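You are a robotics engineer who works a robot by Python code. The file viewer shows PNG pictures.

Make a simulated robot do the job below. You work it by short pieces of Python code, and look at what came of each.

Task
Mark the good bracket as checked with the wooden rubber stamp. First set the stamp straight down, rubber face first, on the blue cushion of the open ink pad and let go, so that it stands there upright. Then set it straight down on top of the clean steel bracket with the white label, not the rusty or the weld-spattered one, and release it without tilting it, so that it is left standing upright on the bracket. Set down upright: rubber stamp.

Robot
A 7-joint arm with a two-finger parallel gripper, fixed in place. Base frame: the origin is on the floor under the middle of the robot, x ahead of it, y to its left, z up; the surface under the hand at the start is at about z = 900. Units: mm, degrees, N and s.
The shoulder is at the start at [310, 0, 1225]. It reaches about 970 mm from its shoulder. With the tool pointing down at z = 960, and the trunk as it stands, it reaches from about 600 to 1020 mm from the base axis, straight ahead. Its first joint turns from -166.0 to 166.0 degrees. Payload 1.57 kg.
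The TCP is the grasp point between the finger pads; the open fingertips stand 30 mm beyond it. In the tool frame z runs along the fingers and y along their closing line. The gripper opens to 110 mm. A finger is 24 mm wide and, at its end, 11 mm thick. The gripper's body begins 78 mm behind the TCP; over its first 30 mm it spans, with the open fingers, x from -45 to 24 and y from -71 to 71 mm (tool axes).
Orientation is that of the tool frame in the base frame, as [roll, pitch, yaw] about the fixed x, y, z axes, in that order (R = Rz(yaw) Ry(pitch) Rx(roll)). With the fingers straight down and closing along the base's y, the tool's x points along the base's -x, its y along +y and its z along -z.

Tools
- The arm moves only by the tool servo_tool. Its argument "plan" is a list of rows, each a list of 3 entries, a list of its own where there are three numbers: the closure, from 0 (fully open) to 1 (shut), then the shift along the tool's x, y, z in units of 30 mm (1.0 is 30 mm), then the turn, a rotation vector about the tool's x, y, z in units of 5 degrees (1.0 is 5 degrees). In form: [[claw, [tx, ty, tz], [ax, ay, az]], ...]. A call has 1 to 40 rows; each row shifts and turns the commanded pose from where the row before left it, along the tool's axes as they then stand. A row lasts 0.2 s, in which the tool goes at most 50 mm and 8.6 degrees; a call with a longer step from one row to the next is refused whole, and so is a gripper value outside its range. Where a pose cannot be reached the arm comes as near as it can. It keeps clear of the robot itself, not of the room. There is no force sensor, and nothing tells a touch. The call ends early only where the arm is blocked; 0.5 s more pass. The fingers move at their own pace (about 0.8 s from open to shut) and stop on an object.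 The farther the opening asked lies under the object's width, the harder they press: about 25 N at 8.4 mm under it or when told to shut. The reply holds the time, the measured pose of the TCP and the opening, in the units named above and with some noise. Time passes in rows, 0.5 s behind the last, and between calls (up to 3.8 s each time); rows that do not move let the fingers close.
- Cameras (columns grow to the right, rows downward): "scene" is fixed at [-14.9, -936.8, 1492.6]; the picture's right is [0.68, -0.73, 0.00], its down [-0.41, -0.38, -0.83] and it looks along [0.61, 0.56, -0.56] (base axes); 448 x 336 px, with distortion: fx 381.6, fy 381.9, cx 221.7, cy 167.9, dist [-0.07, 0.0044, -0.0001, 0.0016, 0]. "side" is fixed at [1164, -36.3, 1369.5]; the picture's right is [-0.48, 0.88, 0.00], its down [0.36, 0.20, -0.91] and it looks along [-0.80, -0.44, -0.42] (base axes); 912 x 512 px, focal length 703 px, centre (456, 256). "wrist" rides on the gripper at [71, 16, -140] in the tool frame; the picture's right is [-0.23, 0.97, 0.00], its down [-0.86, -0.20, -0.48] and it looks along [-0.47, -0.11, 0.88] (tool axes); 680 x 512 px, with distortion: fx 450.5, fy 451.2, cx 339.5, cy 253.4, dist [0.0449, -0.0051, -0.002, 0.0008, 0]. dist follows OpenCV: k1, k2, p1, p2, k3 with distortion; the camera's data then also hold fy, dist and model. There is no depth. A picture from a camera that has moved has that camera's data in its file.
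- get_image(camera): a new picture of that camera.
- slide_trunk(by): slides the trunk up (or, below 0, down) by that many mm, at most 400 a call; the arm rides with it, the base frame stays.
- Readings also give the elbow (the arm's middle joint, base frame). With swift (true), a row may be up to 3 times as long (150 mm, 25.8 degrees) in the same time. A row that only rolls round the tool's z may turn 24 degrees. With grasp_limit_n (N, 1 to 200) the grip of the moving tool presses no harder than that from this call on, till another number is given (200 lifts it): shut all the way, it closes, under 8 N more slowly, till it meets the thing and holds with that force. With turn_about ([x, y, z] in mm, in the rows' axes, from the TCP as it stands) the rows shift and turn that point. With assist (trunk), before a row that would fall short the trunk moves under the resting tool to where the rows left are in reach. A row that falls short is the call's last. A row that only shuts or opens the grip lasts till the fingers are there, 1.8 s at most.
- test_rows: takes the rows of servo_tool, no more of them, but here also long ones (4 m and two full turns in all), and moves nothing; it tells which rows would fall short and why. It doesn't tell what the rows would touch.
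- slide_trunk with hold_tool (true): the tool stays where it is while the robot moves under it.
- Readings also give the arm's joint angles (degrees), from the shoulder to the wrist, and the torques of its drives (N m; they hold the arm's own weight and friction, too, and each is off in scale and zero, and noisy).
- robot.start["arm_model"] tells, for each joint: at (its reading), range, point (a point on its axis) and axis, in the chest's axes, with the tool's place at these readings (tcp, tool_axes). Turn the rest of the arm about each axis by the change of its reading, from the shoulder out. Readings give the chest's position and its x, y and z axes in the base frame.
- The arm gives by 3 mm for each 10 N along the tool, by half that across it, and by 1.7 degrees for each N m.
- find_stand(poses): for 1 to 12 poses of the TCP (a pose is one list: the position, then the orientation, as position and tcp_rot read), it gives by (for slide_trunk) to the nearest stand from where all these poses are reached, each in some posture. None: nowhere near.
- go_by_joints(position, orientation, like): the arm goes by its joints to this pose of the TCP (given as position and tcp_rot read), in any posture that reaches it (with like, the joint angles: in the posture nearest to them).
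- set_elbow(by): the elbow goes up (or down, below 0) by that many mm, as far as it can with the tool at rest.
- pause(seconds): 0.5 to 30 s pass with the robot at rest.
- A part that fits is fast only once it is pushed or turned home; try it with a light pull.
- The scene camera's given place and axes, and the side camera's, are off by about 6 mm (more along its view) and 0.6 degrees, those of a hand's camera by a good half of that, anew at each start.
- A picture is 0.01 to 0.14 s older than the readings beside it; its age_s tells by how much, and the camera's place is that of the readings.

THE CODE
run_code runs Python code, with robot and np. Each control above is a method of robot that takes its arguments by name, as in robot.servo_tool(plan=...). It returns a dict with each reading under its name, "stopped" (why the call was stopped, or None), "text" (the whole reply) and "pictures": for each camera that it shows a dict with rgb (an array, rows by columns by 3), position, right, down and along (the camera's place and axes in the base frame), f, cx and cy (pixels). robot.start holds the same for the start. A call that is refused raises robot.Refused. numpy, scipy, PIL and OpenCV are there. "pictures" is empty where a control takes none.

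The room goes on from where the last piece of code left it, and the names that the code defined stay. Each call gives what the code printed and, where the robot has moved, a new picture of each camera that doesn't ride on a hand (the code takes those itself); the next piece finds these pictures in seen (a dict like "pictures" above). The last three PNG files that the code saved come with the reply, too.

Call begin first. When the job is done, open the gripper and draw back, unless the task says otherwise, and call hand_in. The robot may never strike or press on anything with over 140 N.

Request:
begin()

```text
The code runs in /workdir/runs/start0.
time: 0.0
position: [471.6, -336.3, 1205.0]
tcp_rot: [180.0, -0.1, 179.9]
grip_width: 110.1
joint angles: [7.8, 104.1, 61.8, 118.6, -116.9, -106.6, -134.0]
joint torques: [-0.15, 16.04, -8.61, -5.16, 0.04, 0.17, 0.06]
elbow: [671.2, -83.8, 1333.0]
trunk travel left (down, up): [-400.0, 210.0]
chest position: [309.8, -1.1, 1223.6]
chest axes: [[1.0, 0.0004, -0.0006], [-0.0004, 1.0, 0.0003], [0.0006, -0.0003, 1.0]]
at 0 s; pictures: scene, side
```

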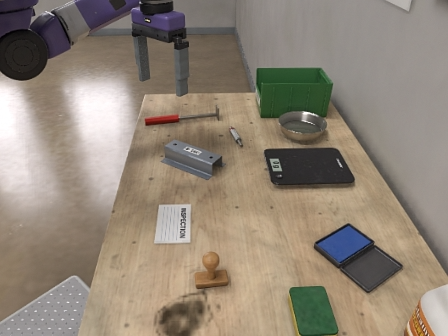

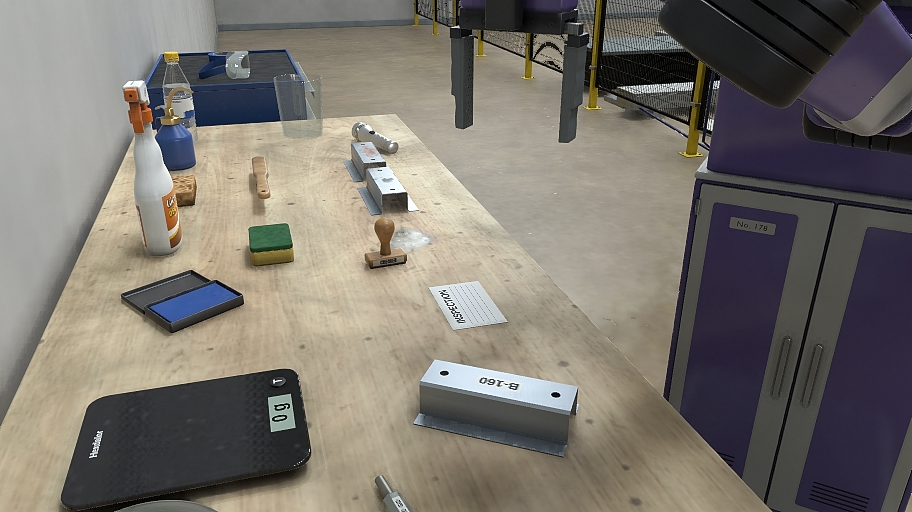

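```python
import numpy as np, cv2
from PIL import Image
print(robot.start.keys())
for k,v in robot.start.items():
    if k!='pictures': print(k, v)
for c,p in robot.start['pictures'].items():
    print(c,{k:v for k,v in p.items() if k!='rgb'})
r=robot.get_image(camera='wrist')
print(r['text'])
p=r['pictures']['wrist']
print({k:v for k,v in p.items() if k!='rgb'})
Image.fromarray(p['rgb']).save('w0.png')
Image.fromarray(robot.start['pictures']['scene']['rgb']).resize((1344,1008),Image.LANCZOS).save('sc0.png')
Image.fromarray(robot.start['pictures']['side']['rgb']).resize((1824,1024),Image.LANCZOS).save('sd0.png')
```

```text
dict_keys(['stopped', 'text', 'time', 'position', 'tcp_rot', 'grip_width', 'joint angles', 'joint torques', 'elbow', 'trunk travel left (down, up)', 'chest position', 'chest axes', 'pictures', 'arm_model'])
stopped None
text time: 0.0
position: [471.6, -336.3, 1205.0]
tcp_rot: [180.0, -0.1, 179.9]
grip_width: 110.1
joint angles: [7.8, 104.1, 61.8, 118.6, -116.9, -106.6, -134.0]
joint torques: [-0.15, 16.04, -8.61, -5.16, 0.04, 0.17, 0.06]
elbow: [671.2, -83.8, 1333.0]
trunk travel left (down, up): [-400.0, 210.0]
chest position: [309.8, -1.1, 1223.6]
chest axes: [[1.0, 0.0004, -0.0006], [-0.0004, 1.0, 0.0003], [0.0006, -0.0003, 1.0]]
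time 0.0
position [471.6, -336.3, 1205.0]
tcp_rot [180.0, -0.1, 179.9]
grip_width 110.1
joint angles [7.8, 104.1, 61.8, 118.6, -116.9, -106.6, -134.0]
joint torques [-0.15, 16.04, -8.61, -5.16, 0.04, 0.17, 0.06]
elbow [671.2, -83.8, 1333.0]
trunk travel left (down, up) [-400.0, 210.0]
chest position [309.8, -1.1, 1223.6]
chest axes [[1.0, 0.0004, -0.0006], [-0.0004, 1.0, 0.0003], [0.0006, -0.0003, 1.0]]
arm_model {'at': [7.85, 104.07, 61.79, 118.58, -116.86, -106.64, -134.01], 'range': [[-164.0, 164.0], [-84.0, 124.0], [-147.0, 147.0], [2.0, 147.0], [-164.0, 164.0], [-115.0, 115.0], [-172.0, 172.0]], 'point': [[-0.8, 0.4, 100.9], [-0.7, 0.4, 0.9], [109.3, -14.8, 28.8], [357.0, -82.7, 111.4], [312.8, -177.4, 158.9], [159.6, -336.0, 224.7], [159.7, -336.0, 154.7]], 'axis': [[0.0006, -0.0003, -1.0], [-0.1366, -0.9906, 0.0002], [0.9608, -0.1324, 0.2437], [0.1482, -0.4978, -0.8545], [-0.6655, -0.6894, 0.2862], [-0.7196, 0.6944, -0.0006], [0.0006, -0.0003, -1.0]], 'slides': [False, False, False, False, False, False, False], 'tcp': [159.8, -336.1, -18.3], 'tool_axes': [[-1.0, -0.0005, -0.0006], [-0.0005, 1.0, -0.0003], [0.0006, -0.0003, -1.0]]}
scene {'position': array([ -14.9, -936.8, 1492.6]), 'right': array([ 0.6795, -0.7337,  0.    ]), 'down': array([-0.4098, -0.3795, -0.8295]), 'along': array([ 0.6086,  0.5637, -0.5585]), 'f': 381.6, 'cx': 221.7, 'cy': 167.9, 'fy': 381.9, 'dist': array([-0.07  ,  0.0044, -0.0001,  0.0016,  0.    ]), 'model': 'radial', 'age_s': 0.089}
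wrist {'position': array([ 399.6, -321. , 1344.8]), 'right': array([0.2269, 0.9739, 0.0011]), 'down': array([ 0.8549, -0.1998,  0.4788]), 'along': array([ 0.4666, -0.1077, -0.8779]), 'f': 450.5, 'cx': 339.5, 'cy': 253.4, 'fy': 451.2, 'dist': array([ 0.0449, -0.0051, -0.002 ,  0.0008,  0.    ]), 'model': 'radial', 'age_s': 0.037}
side {'position': array([1164. ,  -36.3, 1369.5]), 'right': array([-0.4819,  0.8762,  0.    ]), 'down': array([ 0.3637,  0.2   , -0.9098]), 'along': array([-0.7972, -0.4384, -0.4151]), 'f': 703.4, 'cx': 456.0, 'cy': 256.0, 'age_s': 0.084}
taken
{'position': array([ 399.6, -321. , 1344.8]), 'right': array([0.2269, 0.9739, 0.0011]), 'down': array([ 0.8549, -0.1998,  0.4788]), 'along': array([ 0.4666, -0.1077, -0.8779]), 'f': 450.5, 'cx': 339.5, 'cy': 253.4, 'fy': 451.2, 'dist': array([ 0.0449, -0.0051, -0.002 ,  0.0008,  0.    ]), 'model': 'radial', 'age_s': 0.037}
at 0 s; pictures: w0.png, sc0.png, sd0.png
```

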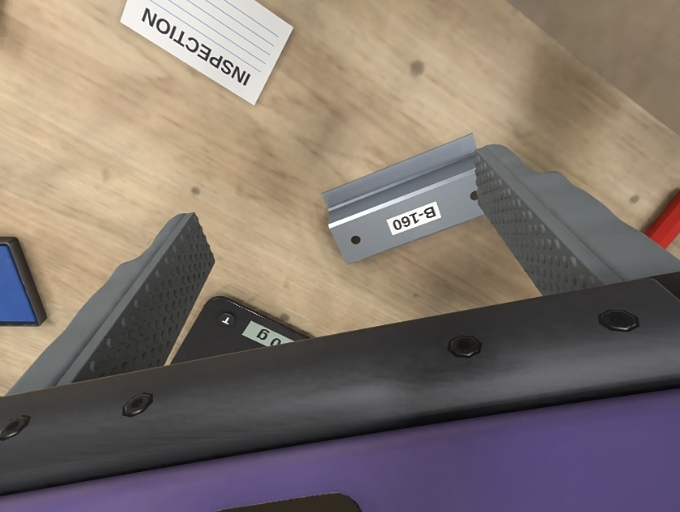

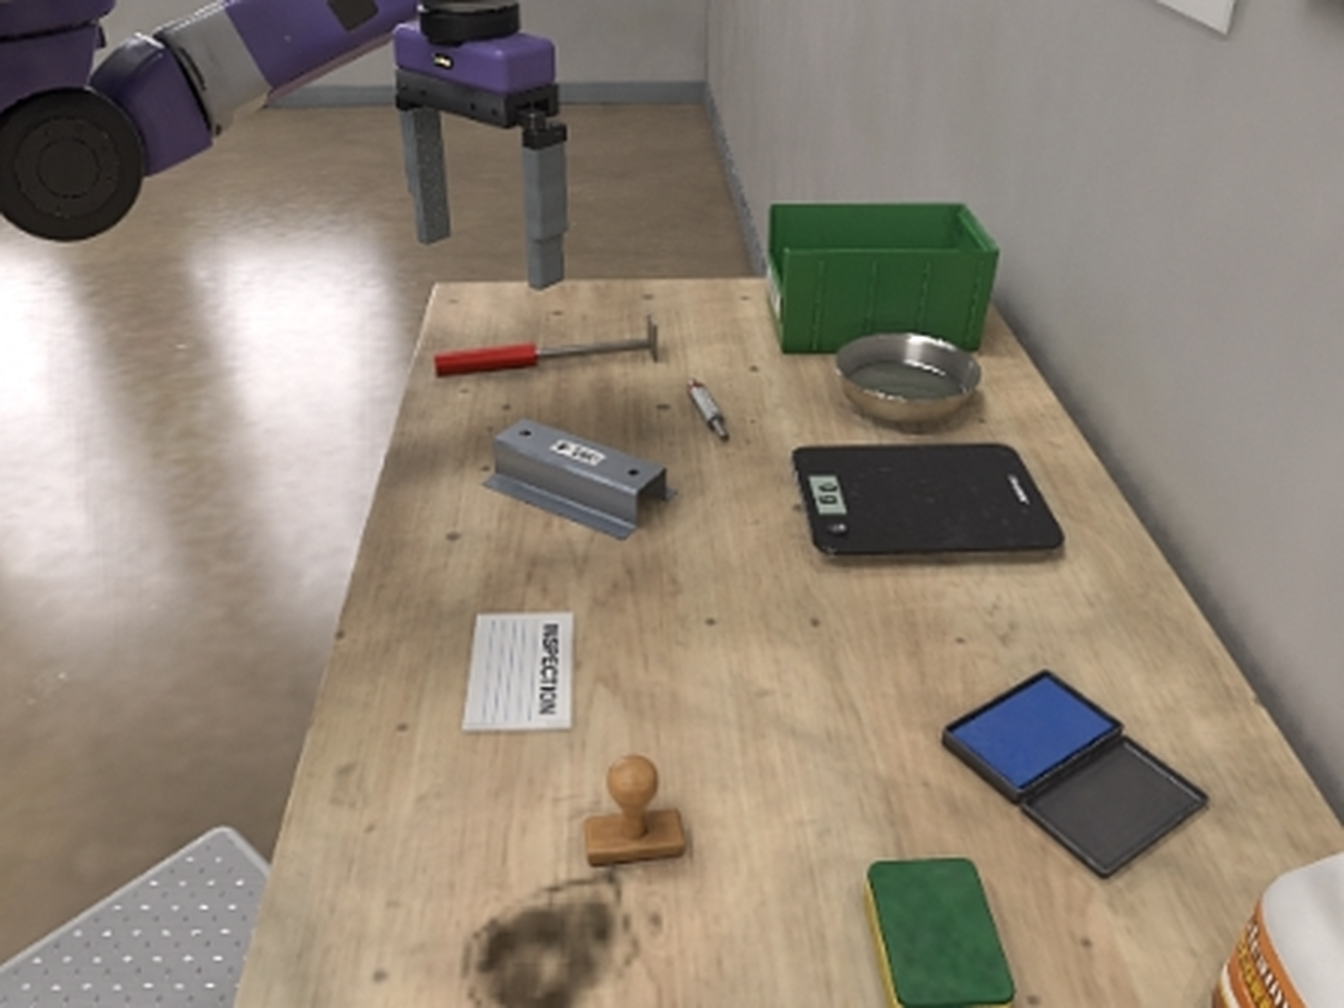

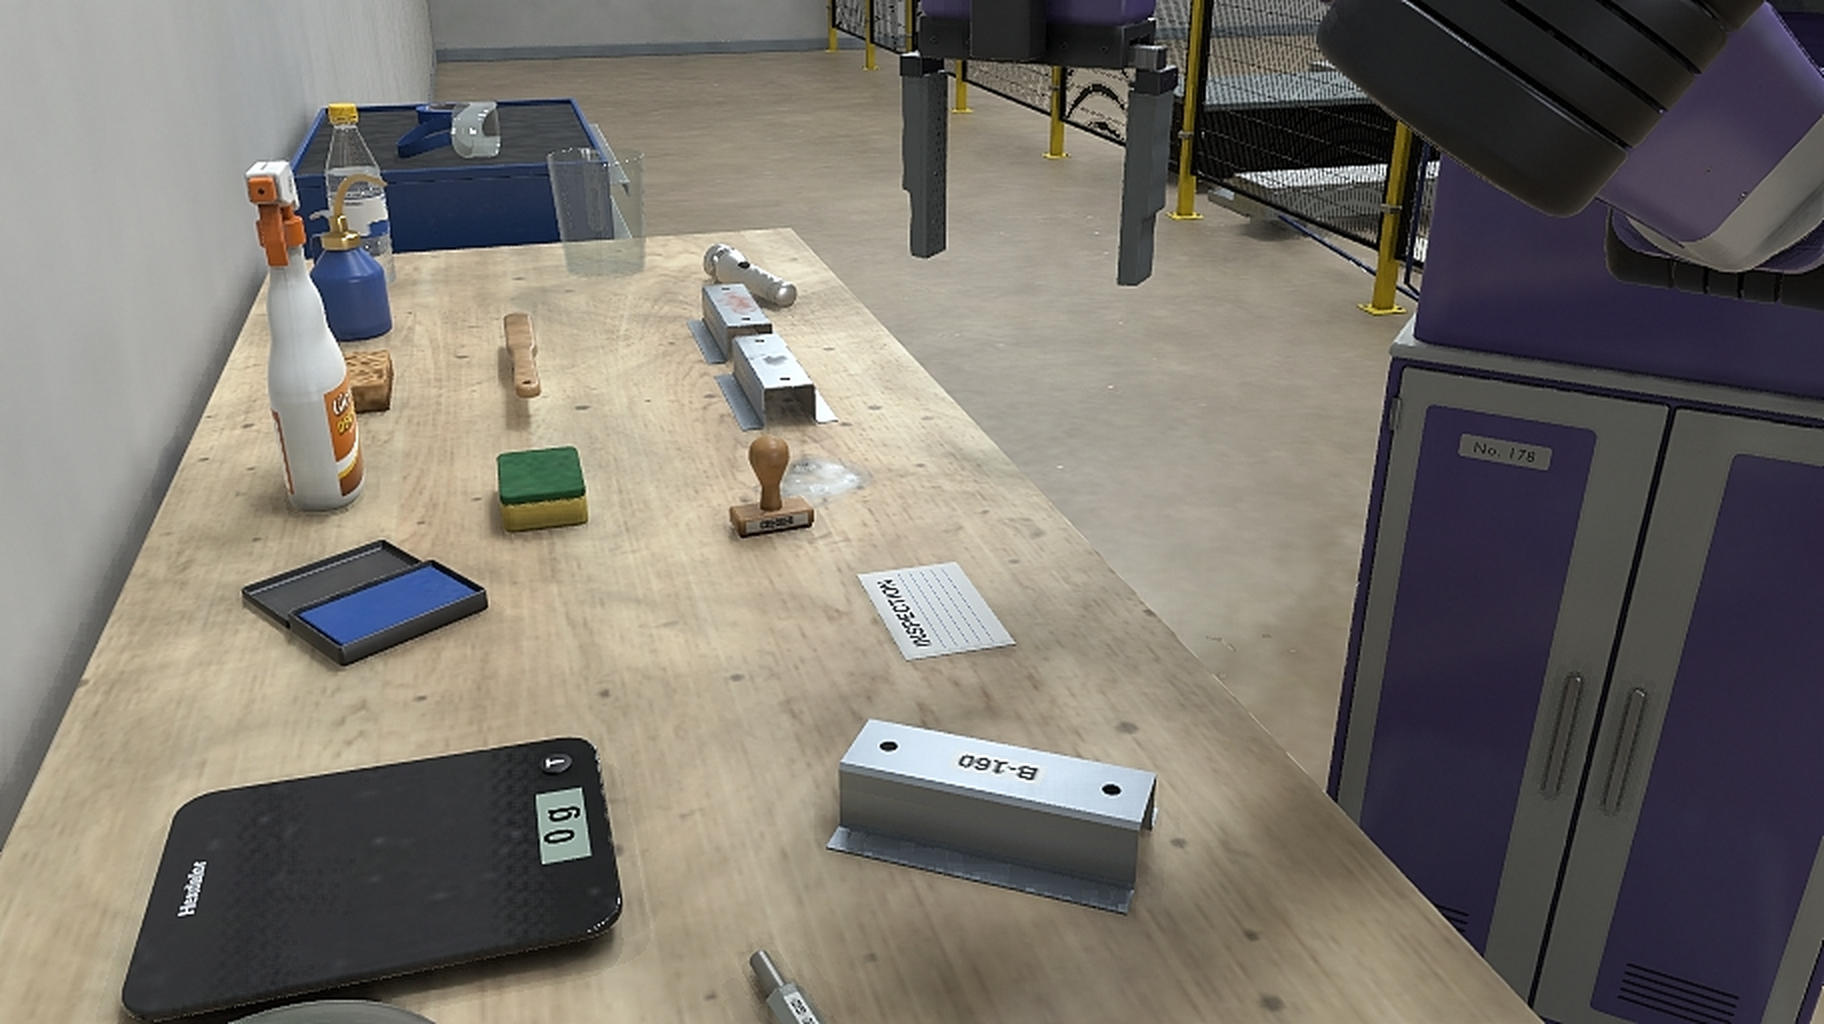

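```python
from scipy.spatial.transform import Rotation as Rot
def Kd(p):
    K=np.array([[p['f'],0,p['cx']],[0,p.get('fy',p['f']),p['cy']],[0,0,1.]])
    return K,np.array(p.get('dist',np.zeros(5)),float)
def Rc(p):
    M=np.array([p['right'],p['down'],p['along']],float)
    u,s,vt=np.linalg.svd(M); return u@vt
def ray(p,uv):
    K,d=Kd(p)
    x=cv2.undistortPoints(np.array([[uv]],float),K,d)[0,0]
    v=Rc(p).T@np.array([x[0],x[1],1]); return np.array(p['position'],float),v/np.linalg.norm(v)
def proj(p,X):
    K,d=Kd(p); X=np.atleast_2d(np.array(X,float))
    Xc=(X-p['position'])@Rc(p).T
    return cv2.projectPoints(Xc,np.zeros(3),np.zeros(3),K,d)[0][:,0]
def onz(p,uv,z):
    o,v=ray(p,uv); return o+v*(z-o[2])/v[2]
def tri(obs):
    A=np.zeros((3,3));b=np.zeros(3);rs=[]
    for p,uv in obs:
        o,v=ray(p,uv);M=np.eye(3)-np.outer(v,v);A+=M;b+=M@o;rs.append((o,M))
    X=np.linalg.solve(A,b)
    return X.round(1),[round(float(np.linalg.norm(M@(X-o))),1) for o,M in rs]
np.set_printoptions(suppress=True,precision=2)
sc=robot.start['pictures']['scene'];sd=robot.start['pictures']['side'];w0=p
S=lambda u,v:((u+.5)/3-.5,(v+.5)/3-.5)
D=lambda u,v:((u+.5)/2-.5,(v+.5)/2-.5)
print('knob',tri([(sc,S(632,780)),(sd,D(769,457))]))
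print('hole1',tri([(sc,S(632,472)),(sd,D(888,746)),(w0,(356,240))]))
print('hole2',tri([(sc,S(525,433)),(sd,D(1111,790)),(w0,(475,196))]))
print('card',tri([(sc,S(573,612)),(sd,D(907,659)),(w0,(255,104))]))
print('card',tri([(sc,S(477,613)),(sd,D(1016,645)),(w0,(294,27))]))
print('pad',tri([(sc,S(1045,672)),(sd,D(343,652))]))
print('pad',tri([(sc,S(944,735)),(sd,D(487,592))]))
print('pad',tri([(sc,S(1018,792)),(sd,D(430,561))]))
print('pad',tri([(sc,S(1123,726)),(sd,D(289,614))]))
for uv in [(587,824),(681,810),(686,845),(589,855)]: print(onz(sc,S(*uv),918))
```

```text
knob (array([ 334.2, -603.1,  962.4]), [13.4, 13.4])
hole1 (array([ 601.7, -346.2,  945.3]), [17.0, 14.3, 4.5])
hole2 (array([ 580.5, -227.4,  945.4]), [17.6, 13.7, 4.7])
card (array([ 461.5, -412.8,  907.8]), [14.6, 13.7, 2.9])
card (array([ 408.1, -359.6,  907.6]), [16.1, 14.2, 3.0])
pad (array([ 653.3, -718.9,  914.9]), [10.0, 10.0])
pad (array([ 545.6, -698.8,  914.3]), [11.3, 11.3])
pad (array([ 533.2, -764.4,  916. ]), [12.2, 12.2])
pad (array([ 638. , -787.8,  916.2]), [9.9, 9.9])
[ 309.3  -567.58  918.  ]
[ 358.75 -603.74  918.  ]
[ 339.85 -625.08  918.  ]
[ 293.01 -586.19  918.  ]
at 0 s; pictures: none, as the robot has not moved
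```

```python
st={'r':robot.start}
def RR(rpy): return Rot.from_euler('xyz',rpy,degrees=True).as_matrix()
def rpy(R): return Rot.from_matrix(R).as_euler('xyz',degrees=True)
def cur():
    r=st['r']; return np.array(r['position'],float),RR(r['tcp_rot'])
def ori(az,tilt,flip=False):
    # tool leans so that its z points 'tilt' deg from straight down toward azimuth az; camera (tool +x) on the upper/outer side if flip
    R0=RR([180,0,180])
    if flip: R0=R0@Rot.from_euler('z',180,degrees=True).as_matrix()
    return Rot.from_euler('z',az,degrees=True).as_matrix()@Rot.from_euler('y',-tilt,degrees=True).as_matrix()@R0
def rows_to(P0,R0,P1,R1,claw,step=25,astep=5,smooth=True):
    P1=np.array(P1,float)
    rv=Rot.from_matrix(R0.T@R1).as_rotvec(); ang=np.degrees(np.linalg.norm(rv))
    n=max(1,int(np.ceil(max(np.linalg.norm(P1-P0)/step,ang/astep))))
    if smooth and n>1:
        w=np.array([.33,.67]+[1]*(n-1)+[.67,.33])
    else: w=np.ones(n)
    s=np.r_[0,np.cumsum(w)/w.sum()]
    rows=[]
    for a,b in zip(s[:-1],s[1:]):
        Ra=R0@Rot.from_rotvec(rv*a).as_matrix()
        rows.append([float(claw),(Ra.T@((P1-P0)*(b-a))/30).tolist(),(np.degrees(rv*(b-a))/5).tolist()])
    return rows
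def show(r):
    print('t',r['time'],'pos',r['position'],'rot',r['tcp_rot'],'w',r['grip_width'],'stop',r['stopped']); print('   q',r['joint angles'],'tq',r['joint torques'],'elb',r['elbow'],'chest',r['chest position'])
def move(P,R=None,claw=0,step=25,astep=5,quiet=False,**kw):
    P0,R0=cur()
    if R is None: R=R0
    rows=rows_to(P0,R0,P,R,claw,step,astep)
    for i in range(0,len(rows),40):
        r=robot.servo_tool(plan=rows[i:i+40],**kw); st['r']=r
        if r['stopped']: print(r['text']); break
    if not quiet: show(r)
    return r
def test(P,R,P0=None,R0=None):
    a,b=cur()
    rows=rows_to(a,b,P,R,0,40,8)
    print(robot.test_rows(plan=rows)['text'])
for name,P in [('stamp',(330,-600,965)),('pad',(588,-742,980)),('br',(591,-287,1010))]:
    az=np.degrees(np.arctan2(P[1],P[0]-310))
    for tilt in (0,15,25,35,45):
        for flip in (False,True):
            R=ori(az,tilt,flip)
            try:
                r=robot.find_stand(poses=[list(P)+rpy(R).tolist()])
                print(name,round(az),tilt,flip,r['text'][:150])
            except Exception as e: print(name,tilt,flip,e)
test((330,-590,1130),RR([180,0,180]))
```

```text
stamp -88 0 False by: 0.0
stamp -88 0 True by: 0.0
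stamp -88 15 False by: 0.0
stamp -88 15 True by: 0.0
stamp -88 25 False by: 0.0
stamp -88 25 True by: 0.0
stamp -88 35 False by: 0.0
stamp -88 35 True by: 0.0
stamp -88 45 False by: 0.0
stamp -88 45 True by: 0.0
pad -69 0 False by: None
pad -69 0 True by: None
pad -69 15 False by: None
pad -69 15 True by: None
pad -69 25 False by: None
pad -69 25 True by: None
pad -69 35 False by: 0.0
pad -69 35 True by: 0.0
pad -69 45 False by: 0.0
pad -69 45 True by: 0.0
br -46 0 False by: 0.0
br -46 0 True by: 0.0
br -46 15 False by: 0.0
br -46 15 True by: 0.0
br -46 25 False by: 0.0
br -46 25 True by: 0.0
br -46 35 False by: 100.0
br -46 35 True by: 100.0
br -46 45 False by: 200.0
br -46 45 True by: 200.0
every row is in reach
at 0 s; pictures: scene, side
```

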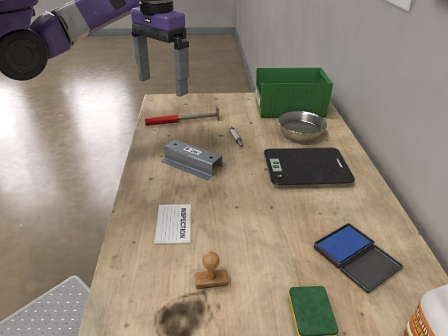

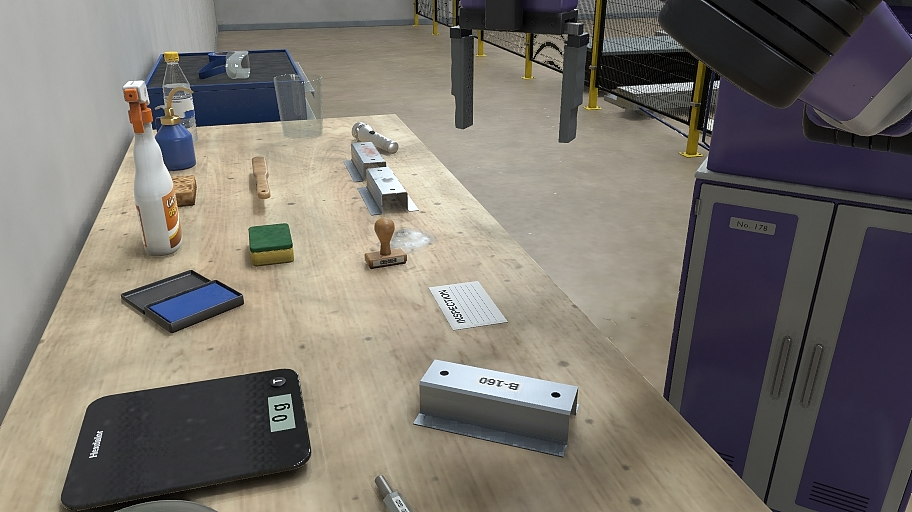

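```python
W={}
def snap(name,cam='wrist',save=True,scale=1):
    r=robot.get_image(camera=cam); p=r['pictures'][cam]
    p['tcp']=cur(); W[name]=p
    im=Image.fromarray(p['rgb']); im.save(f'/tmp/{name}.png')
    if save:
        if scale!=1: im=im.resize((int(im.width*scale),int(im.height*scale)),Image.LANCZOS)
        im.save(f'{name}.png')
    return p
w0['tcp']=cur();W['w0']=w0
Rd=RR([180,0,180])
move((560,-320,1120),Rd); snap('w1',scale=2)
move((430,-480,1150),Rd); snap('w2',scale=2)
move((320,-590,1100),Rd); snap('w3',scale=2)
```

```text
t 2.8 pos [559.5, -319.9, 1121.3] rot [180.0, -0.2, 179.9] w 110.1 stop None
   q [-4.0, 100.2, 73.6, 119.7, -107.2, -98.9, -118.5] tq [0.0, 17.19, -9.47, -4.07, 0.01, 0.1, 0.03] elb [685.6, -10.8, 1303.0] chest [309.9, -1.0, 1223.3]
t 5.9 pos [429.3, -480.2, 1149.9] rot [180.0, 0.2, -179.9] w 110.1 stop None
   q [27.4, 106.0, 78.8, 100.2, -107.6, -97.9, -130.4] tq [-0.48, 18.25, -10.1, -3.92, 0.07, 0.2, 0.06] elb [614.8, -201.1, 1341.0] chest [309.7, -1.6, 1224.1]
t 8.4 pos [322.2, -589.7, 1099.5] rot [180.0, 0.2, -179.9] w 110.1 stop None
   q [50.9, 102.9, 87.9, 80.0, -102.1, -94.5, -131.6] tq [-0.28, 21.91, -10.23, -3.38, 0.14, 0.26, 0.01] elb [514.1, -314.4, 1308.9] chest [310.8, 0.3, 1222.1]
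at 8 s; pictures: scene, side, w2.png, w3.png, w3.png
```

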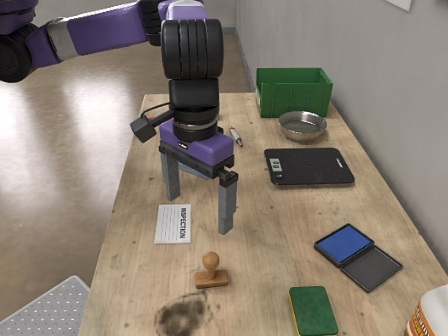

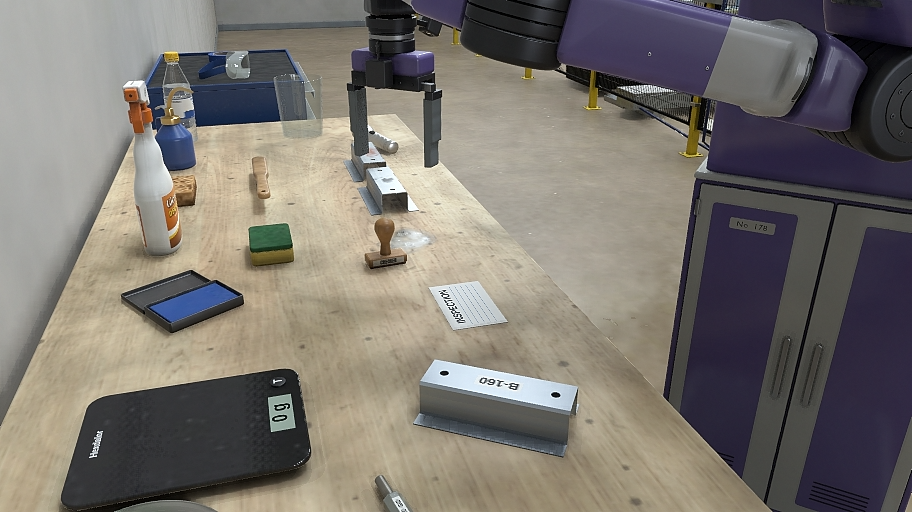

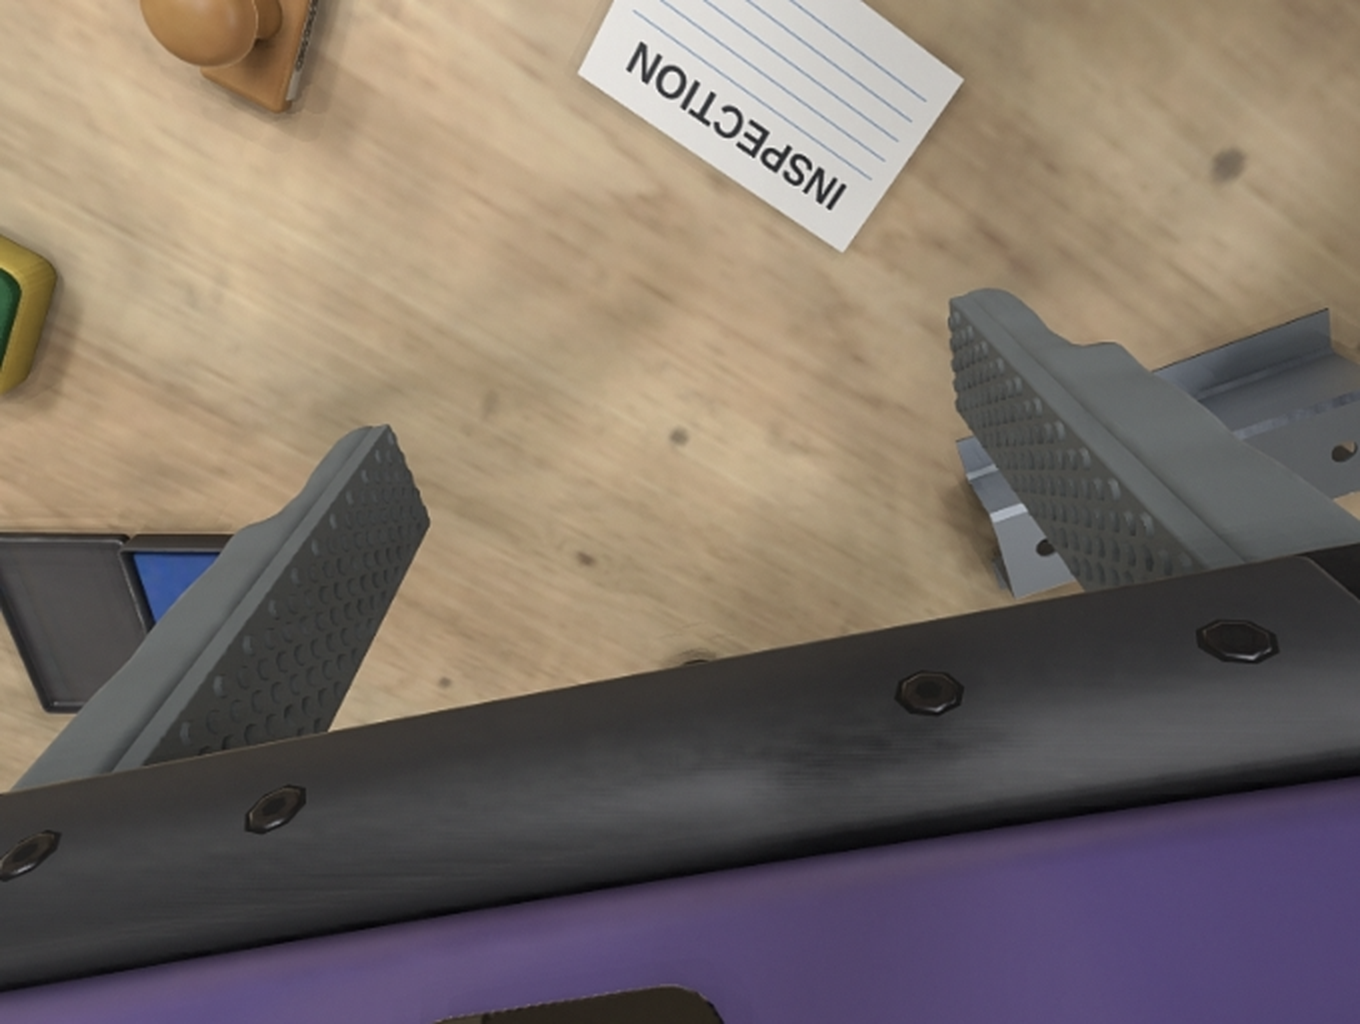

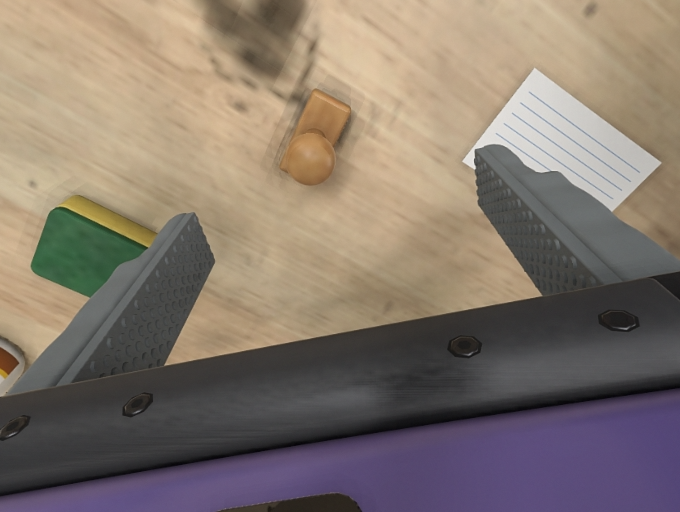

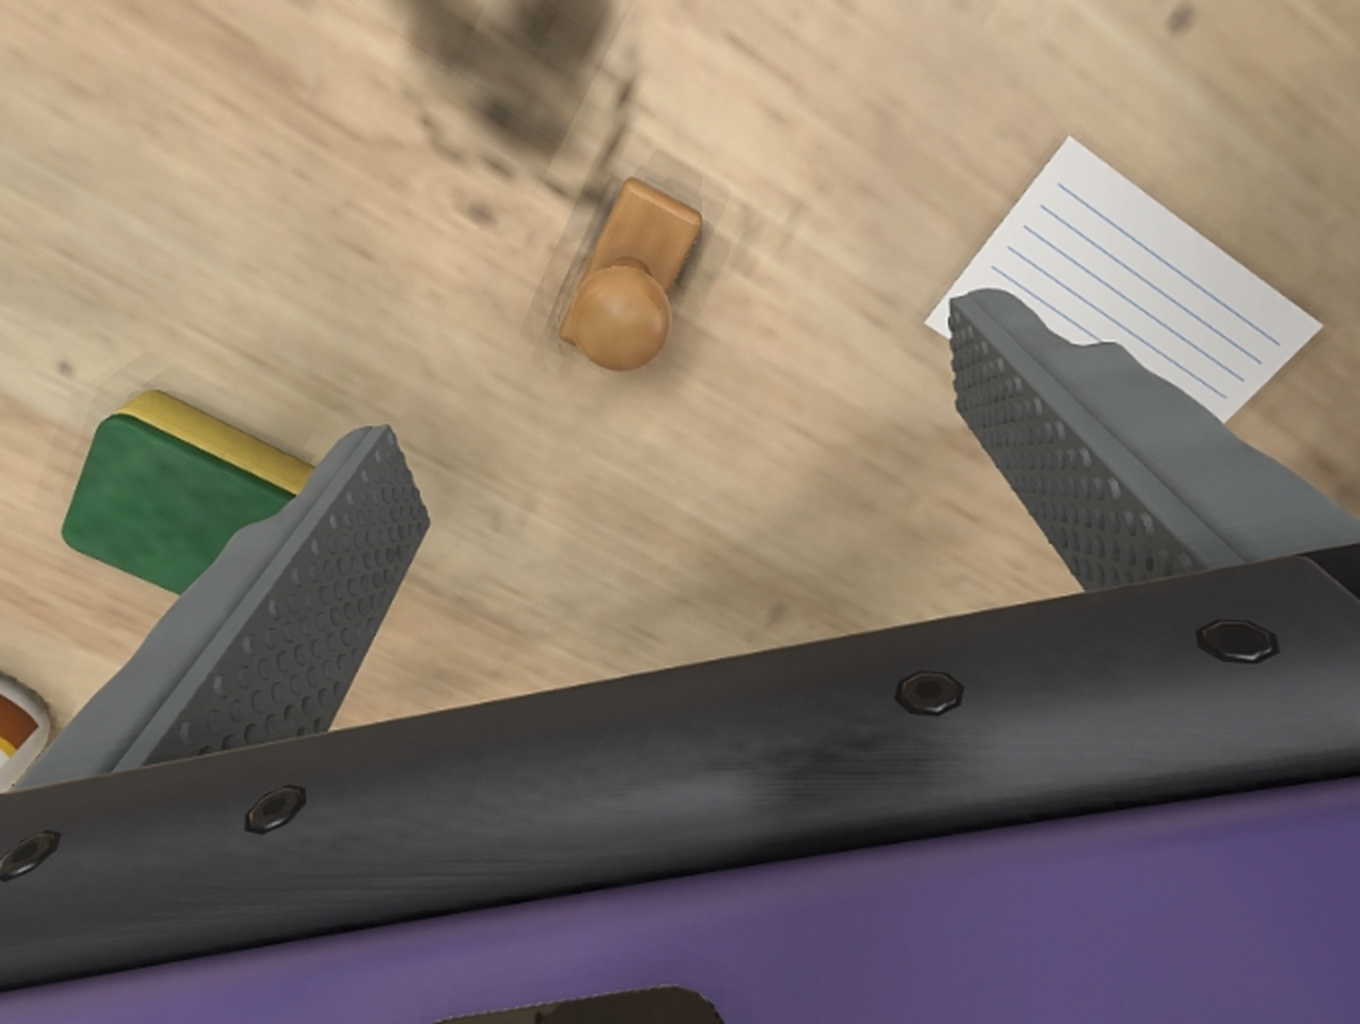

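```python
def snap(name,cam='wrist',save=True,scale=1):
    r=robot.get_image(camera=cam); p=r['pictures'][cam]
    p['tcp']=cur(); W[name]=p
    if save: out(name,scale=scale)
    return p
def out(name,box=None,scale=2,fn=None):
    im=Image.fromarray(W[name]['rgb'])
    if box: im=im.crop(box)
    if scale!=1: im=im.resize((int(im.width*scale),int(im.height*scale)),Image.BICUBIC)
    im.save(fn or f'{name}.png')
for i in range(4):
    r=robot.servo_tool(plan=[[0,[0,0,0],[0,0,0]]]); st['r']=r; show(r)
print(r['text'])
def testpath(poses):
    a,b=cur(); rows=[]
    for P,R in poses:
        P=np.array(P,float)
        rr=rows_to(a,b,P,R,0,100,25,smooth=False); rows+=rr; a,b=P,R
    print(len(rows),robot.test_rows(plan=rows)['text'])
T=35
testpath([((330,-540,1080),ori(-95,T)),((330,-600,962),ori(-95,T)),((330,-600,1060),ori(-95,T)),((590,-742,1060),ori(-69,T)),((590,-742,975),ori(-69,T)),((590,-742,1080),ori(-69,T)),((591,-287,1080),ori(-137,T)),((591,-287,1005),ori(-137,T))])
out('w1')
```

```text
t 8.6 pos [322.2, -589.7, 1099.6] rot [180.0, 0.2, -180.0] w 110.1 stop None
   q [50.8, 102.9, 87.8, 80.1, -102.1, -94.4, -131.6] tq [-0.72, 21.84, -9.98, -3.25, 0.08, 0.19, 0.05] elb [514.1, -314.4, 1308.9] chest [310.8, 0.3, 1222.1]
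t 8.9 pos [322.3, -589.6, 1099.6] rot [180.0, 0.2, -179.9] w 110.1 stop None
   q [50.8, 102.9, 87.8, 80.1, -102.1, -94.4, -131.6] tq [-0.27, 21.99, -9.88, -3.51, 0.06, 0.13, 0.08] elb [514.1, -314.4, 1308.9] chest [310.8, 0.3, 1222.1]
t 9.2 pos [322.3, -589.6, 1099.6] rot [180.0, 0.2, -179.9] w 110.1 stop None
   q [50.8, 102.9, 87.8, 80.1, -102.1, -94.4, -131.6] tq [-0.17, 21.85, -9.89, -3.74, 0.06, 0.12, 0.06] elb [514.1, -314.4, 1308.9] chest [310.8, 0.3, 1222.1]
t 9.5 pos [322.3, -589.6, 1099.6] rot [180.0, 0.2, -179.9] w 110.1 stop None
   q [50.8, 102.9, 87.8, 80.1, -102.1, -94.4, -131.6] tq [-0.31, 21.81, -9.91, -3.65, 0.07, 0.12, 0.08] elb [514.1, -314.4, 1308.9] chest [310.8, 0.3, 1222.1]
time: 9.5
position: [322.3, -589.6, 1099.6]
tcp_rot: [180.0, 0.2, -179.9]
grip_width: 110.1
joint angles: [50.8, 102.9, 87.8, 80.1, -102.1, -94.4, -131.6]
joint torques: [-0.31, 21.81, -9.91, -3.65, 0.07, 0.12, 0.08]
elbow: [514.1, -314.4, 1308.9]
joints allow a turn about the tool's z of: [300.0, -40.0]
trunk travel left (down, up): [-400.0, 210.0]
chest position: [310.8, 0.3, 1222.1]
chest axes: [[1.0, 0.0, -0.0004], [0.0, 1.0, 0.0009], [0.0004, -0.0009, 1.0]]
19 every row is in reach
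at 10 s; pictures: scene, side, w1.png
```

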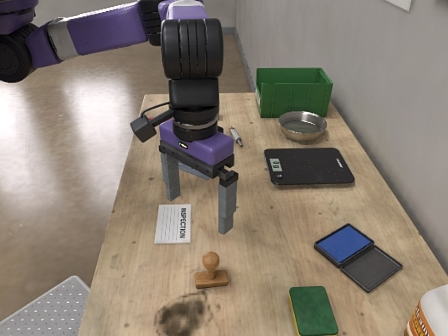

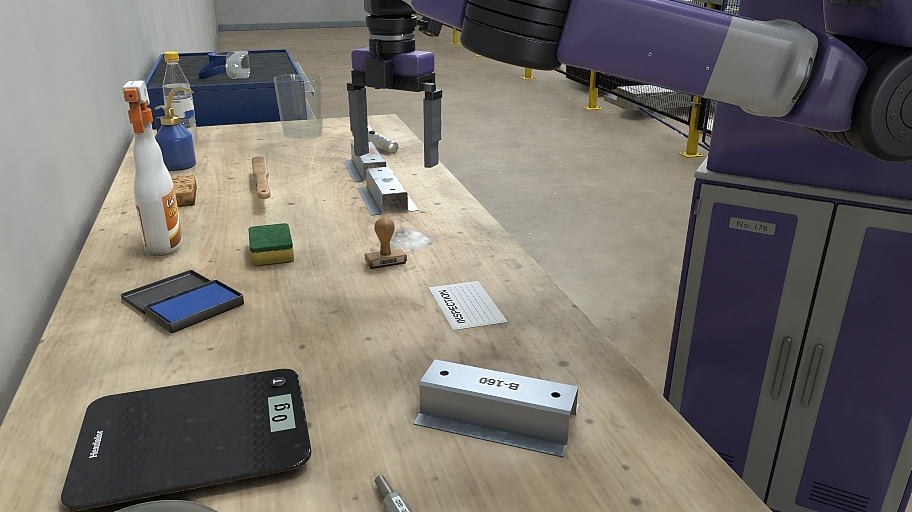

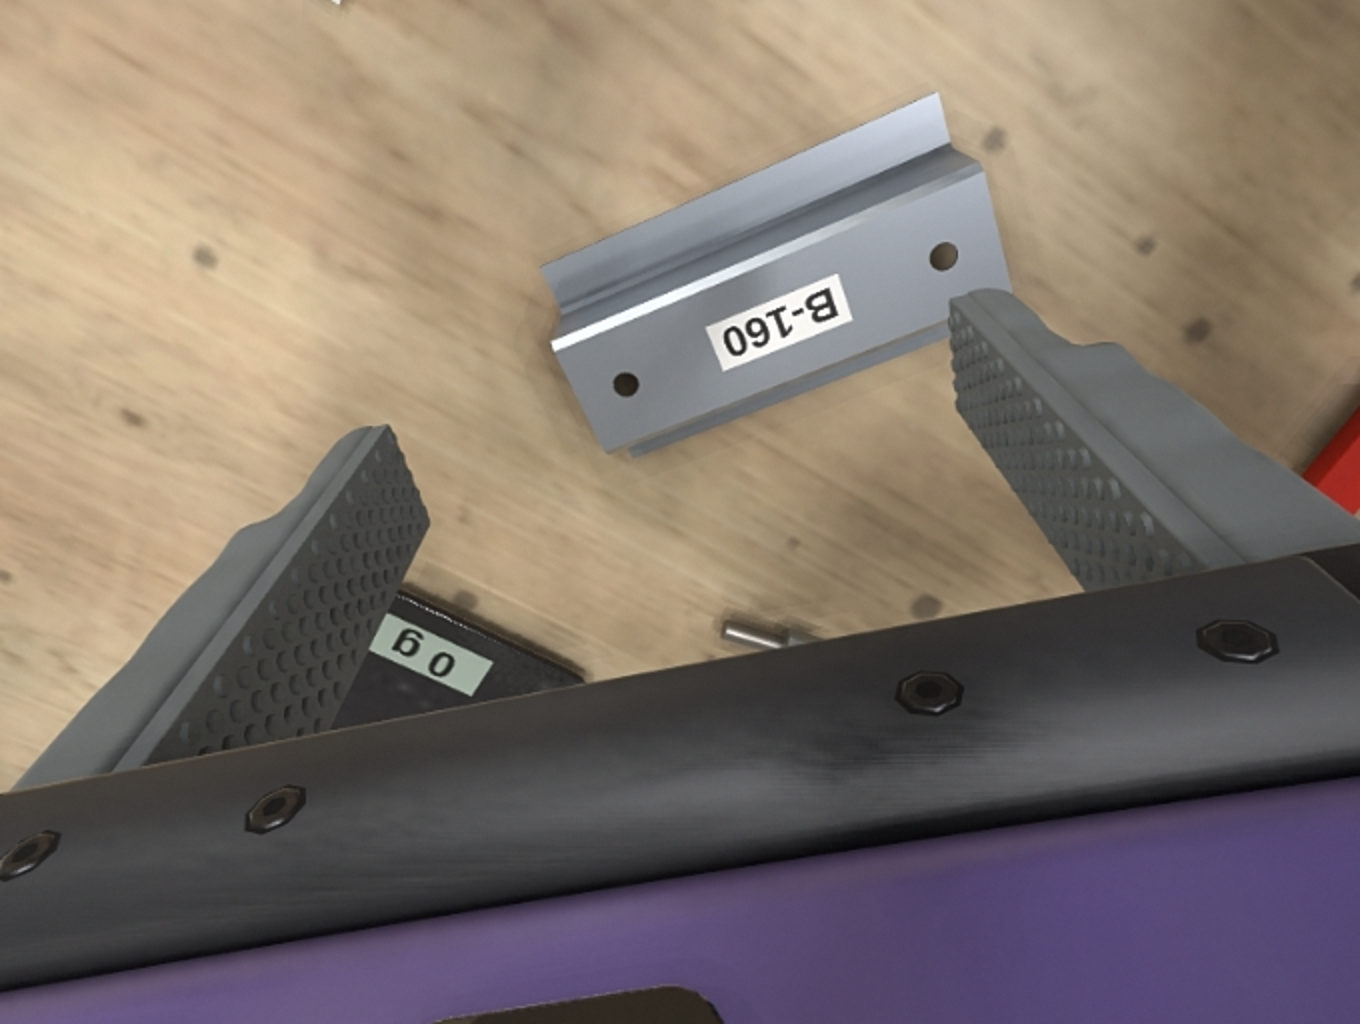

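```python
move((330,-580,1090),ori(-50,10)); snap('w4',save=False)
move((335,-550,1050),ori(-95,20)); snap('w5',scale=2)
move((337,-545,1030),ori(-95,35)); snap('w6',scale=2)
move((450,-600,1090),ori(-80,35)); snap('w7',save=False)
move((565,-680,1050),ori(-69,35)); snap('w8',scale=2)
```

```text
t 12.8 pos [328.5, -580.8, 1087.6] rot [-179.8, 9.8, 130.0] w 110.1 stop None
   q [47.3, 102.4, 87.6, 91.6, -92.6, -91.8, -89.0] tq [-0.27, 20.4, -10.58, -3.39, 0.19, 0.23, 0.11] elb [535.8, -299.6, 1308.2] chest [310.9, -1.5, 1223.6]
t 15.8 pos [336.4, -550.7, 1051.7] rot [179.9, 19.7, 84.9] w 110.1 stop None
   q [34.4, 97.0, 87.1, 111.0, -82.0, -77.8, -52.2] tq [-0.03, 18.35, -10.62, -3.22, 0.32, 0.5, 0.09] elb [601.2, -246.0, 1276.7] chest [310.2, -1.3, 1224.9]
t 17.8 pos [335.6, -544.4, 1029.1] rot [180.0, 35.4, 85.1] w 110.1 stop None
   q [28.0, 91.9, 91.0, 124.4, -59.7, -70.2, -63.6] tq [0.37, 17.0, -10.36, -2.21, 0.77, 0.4, 0.05] elb [629.8, -216.1, 1241.2] chest [310.2, -1.2, 1225.2]
t 20.0 pos [449.3, -598.7, 1090.0] rot [180.0, 34.8, 100.0] w 110.1 stop None
   q [25.2, 97.9, 85.7, 109.1, -69.4, -72.0, -59.1] tq [0.2, 19.35, -10.97, -2.87, 0.73, 0.45, 0.06] elb [635.9, -195.1, 1278.6] chest [311.9, -0.6, 1220.3]
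t 22.2 pos [566.5, -681.7, 1048.7] rot [179.7, 34.9, 110.7] w 110.1 stop None
   q [30.6, 92.2, 89.4, 83.3, -65.9, -67.0, -50.1] tq [-0.38, 22.48, -10.64, -1.96, 0.64, 0.65, 0.01] elb [619.3, -226.8, 1242.5] chest [309.8, -1.0, 1226.9]
at 22 s; pictures: scene, side, w5.png, w6.png, w8.png
```

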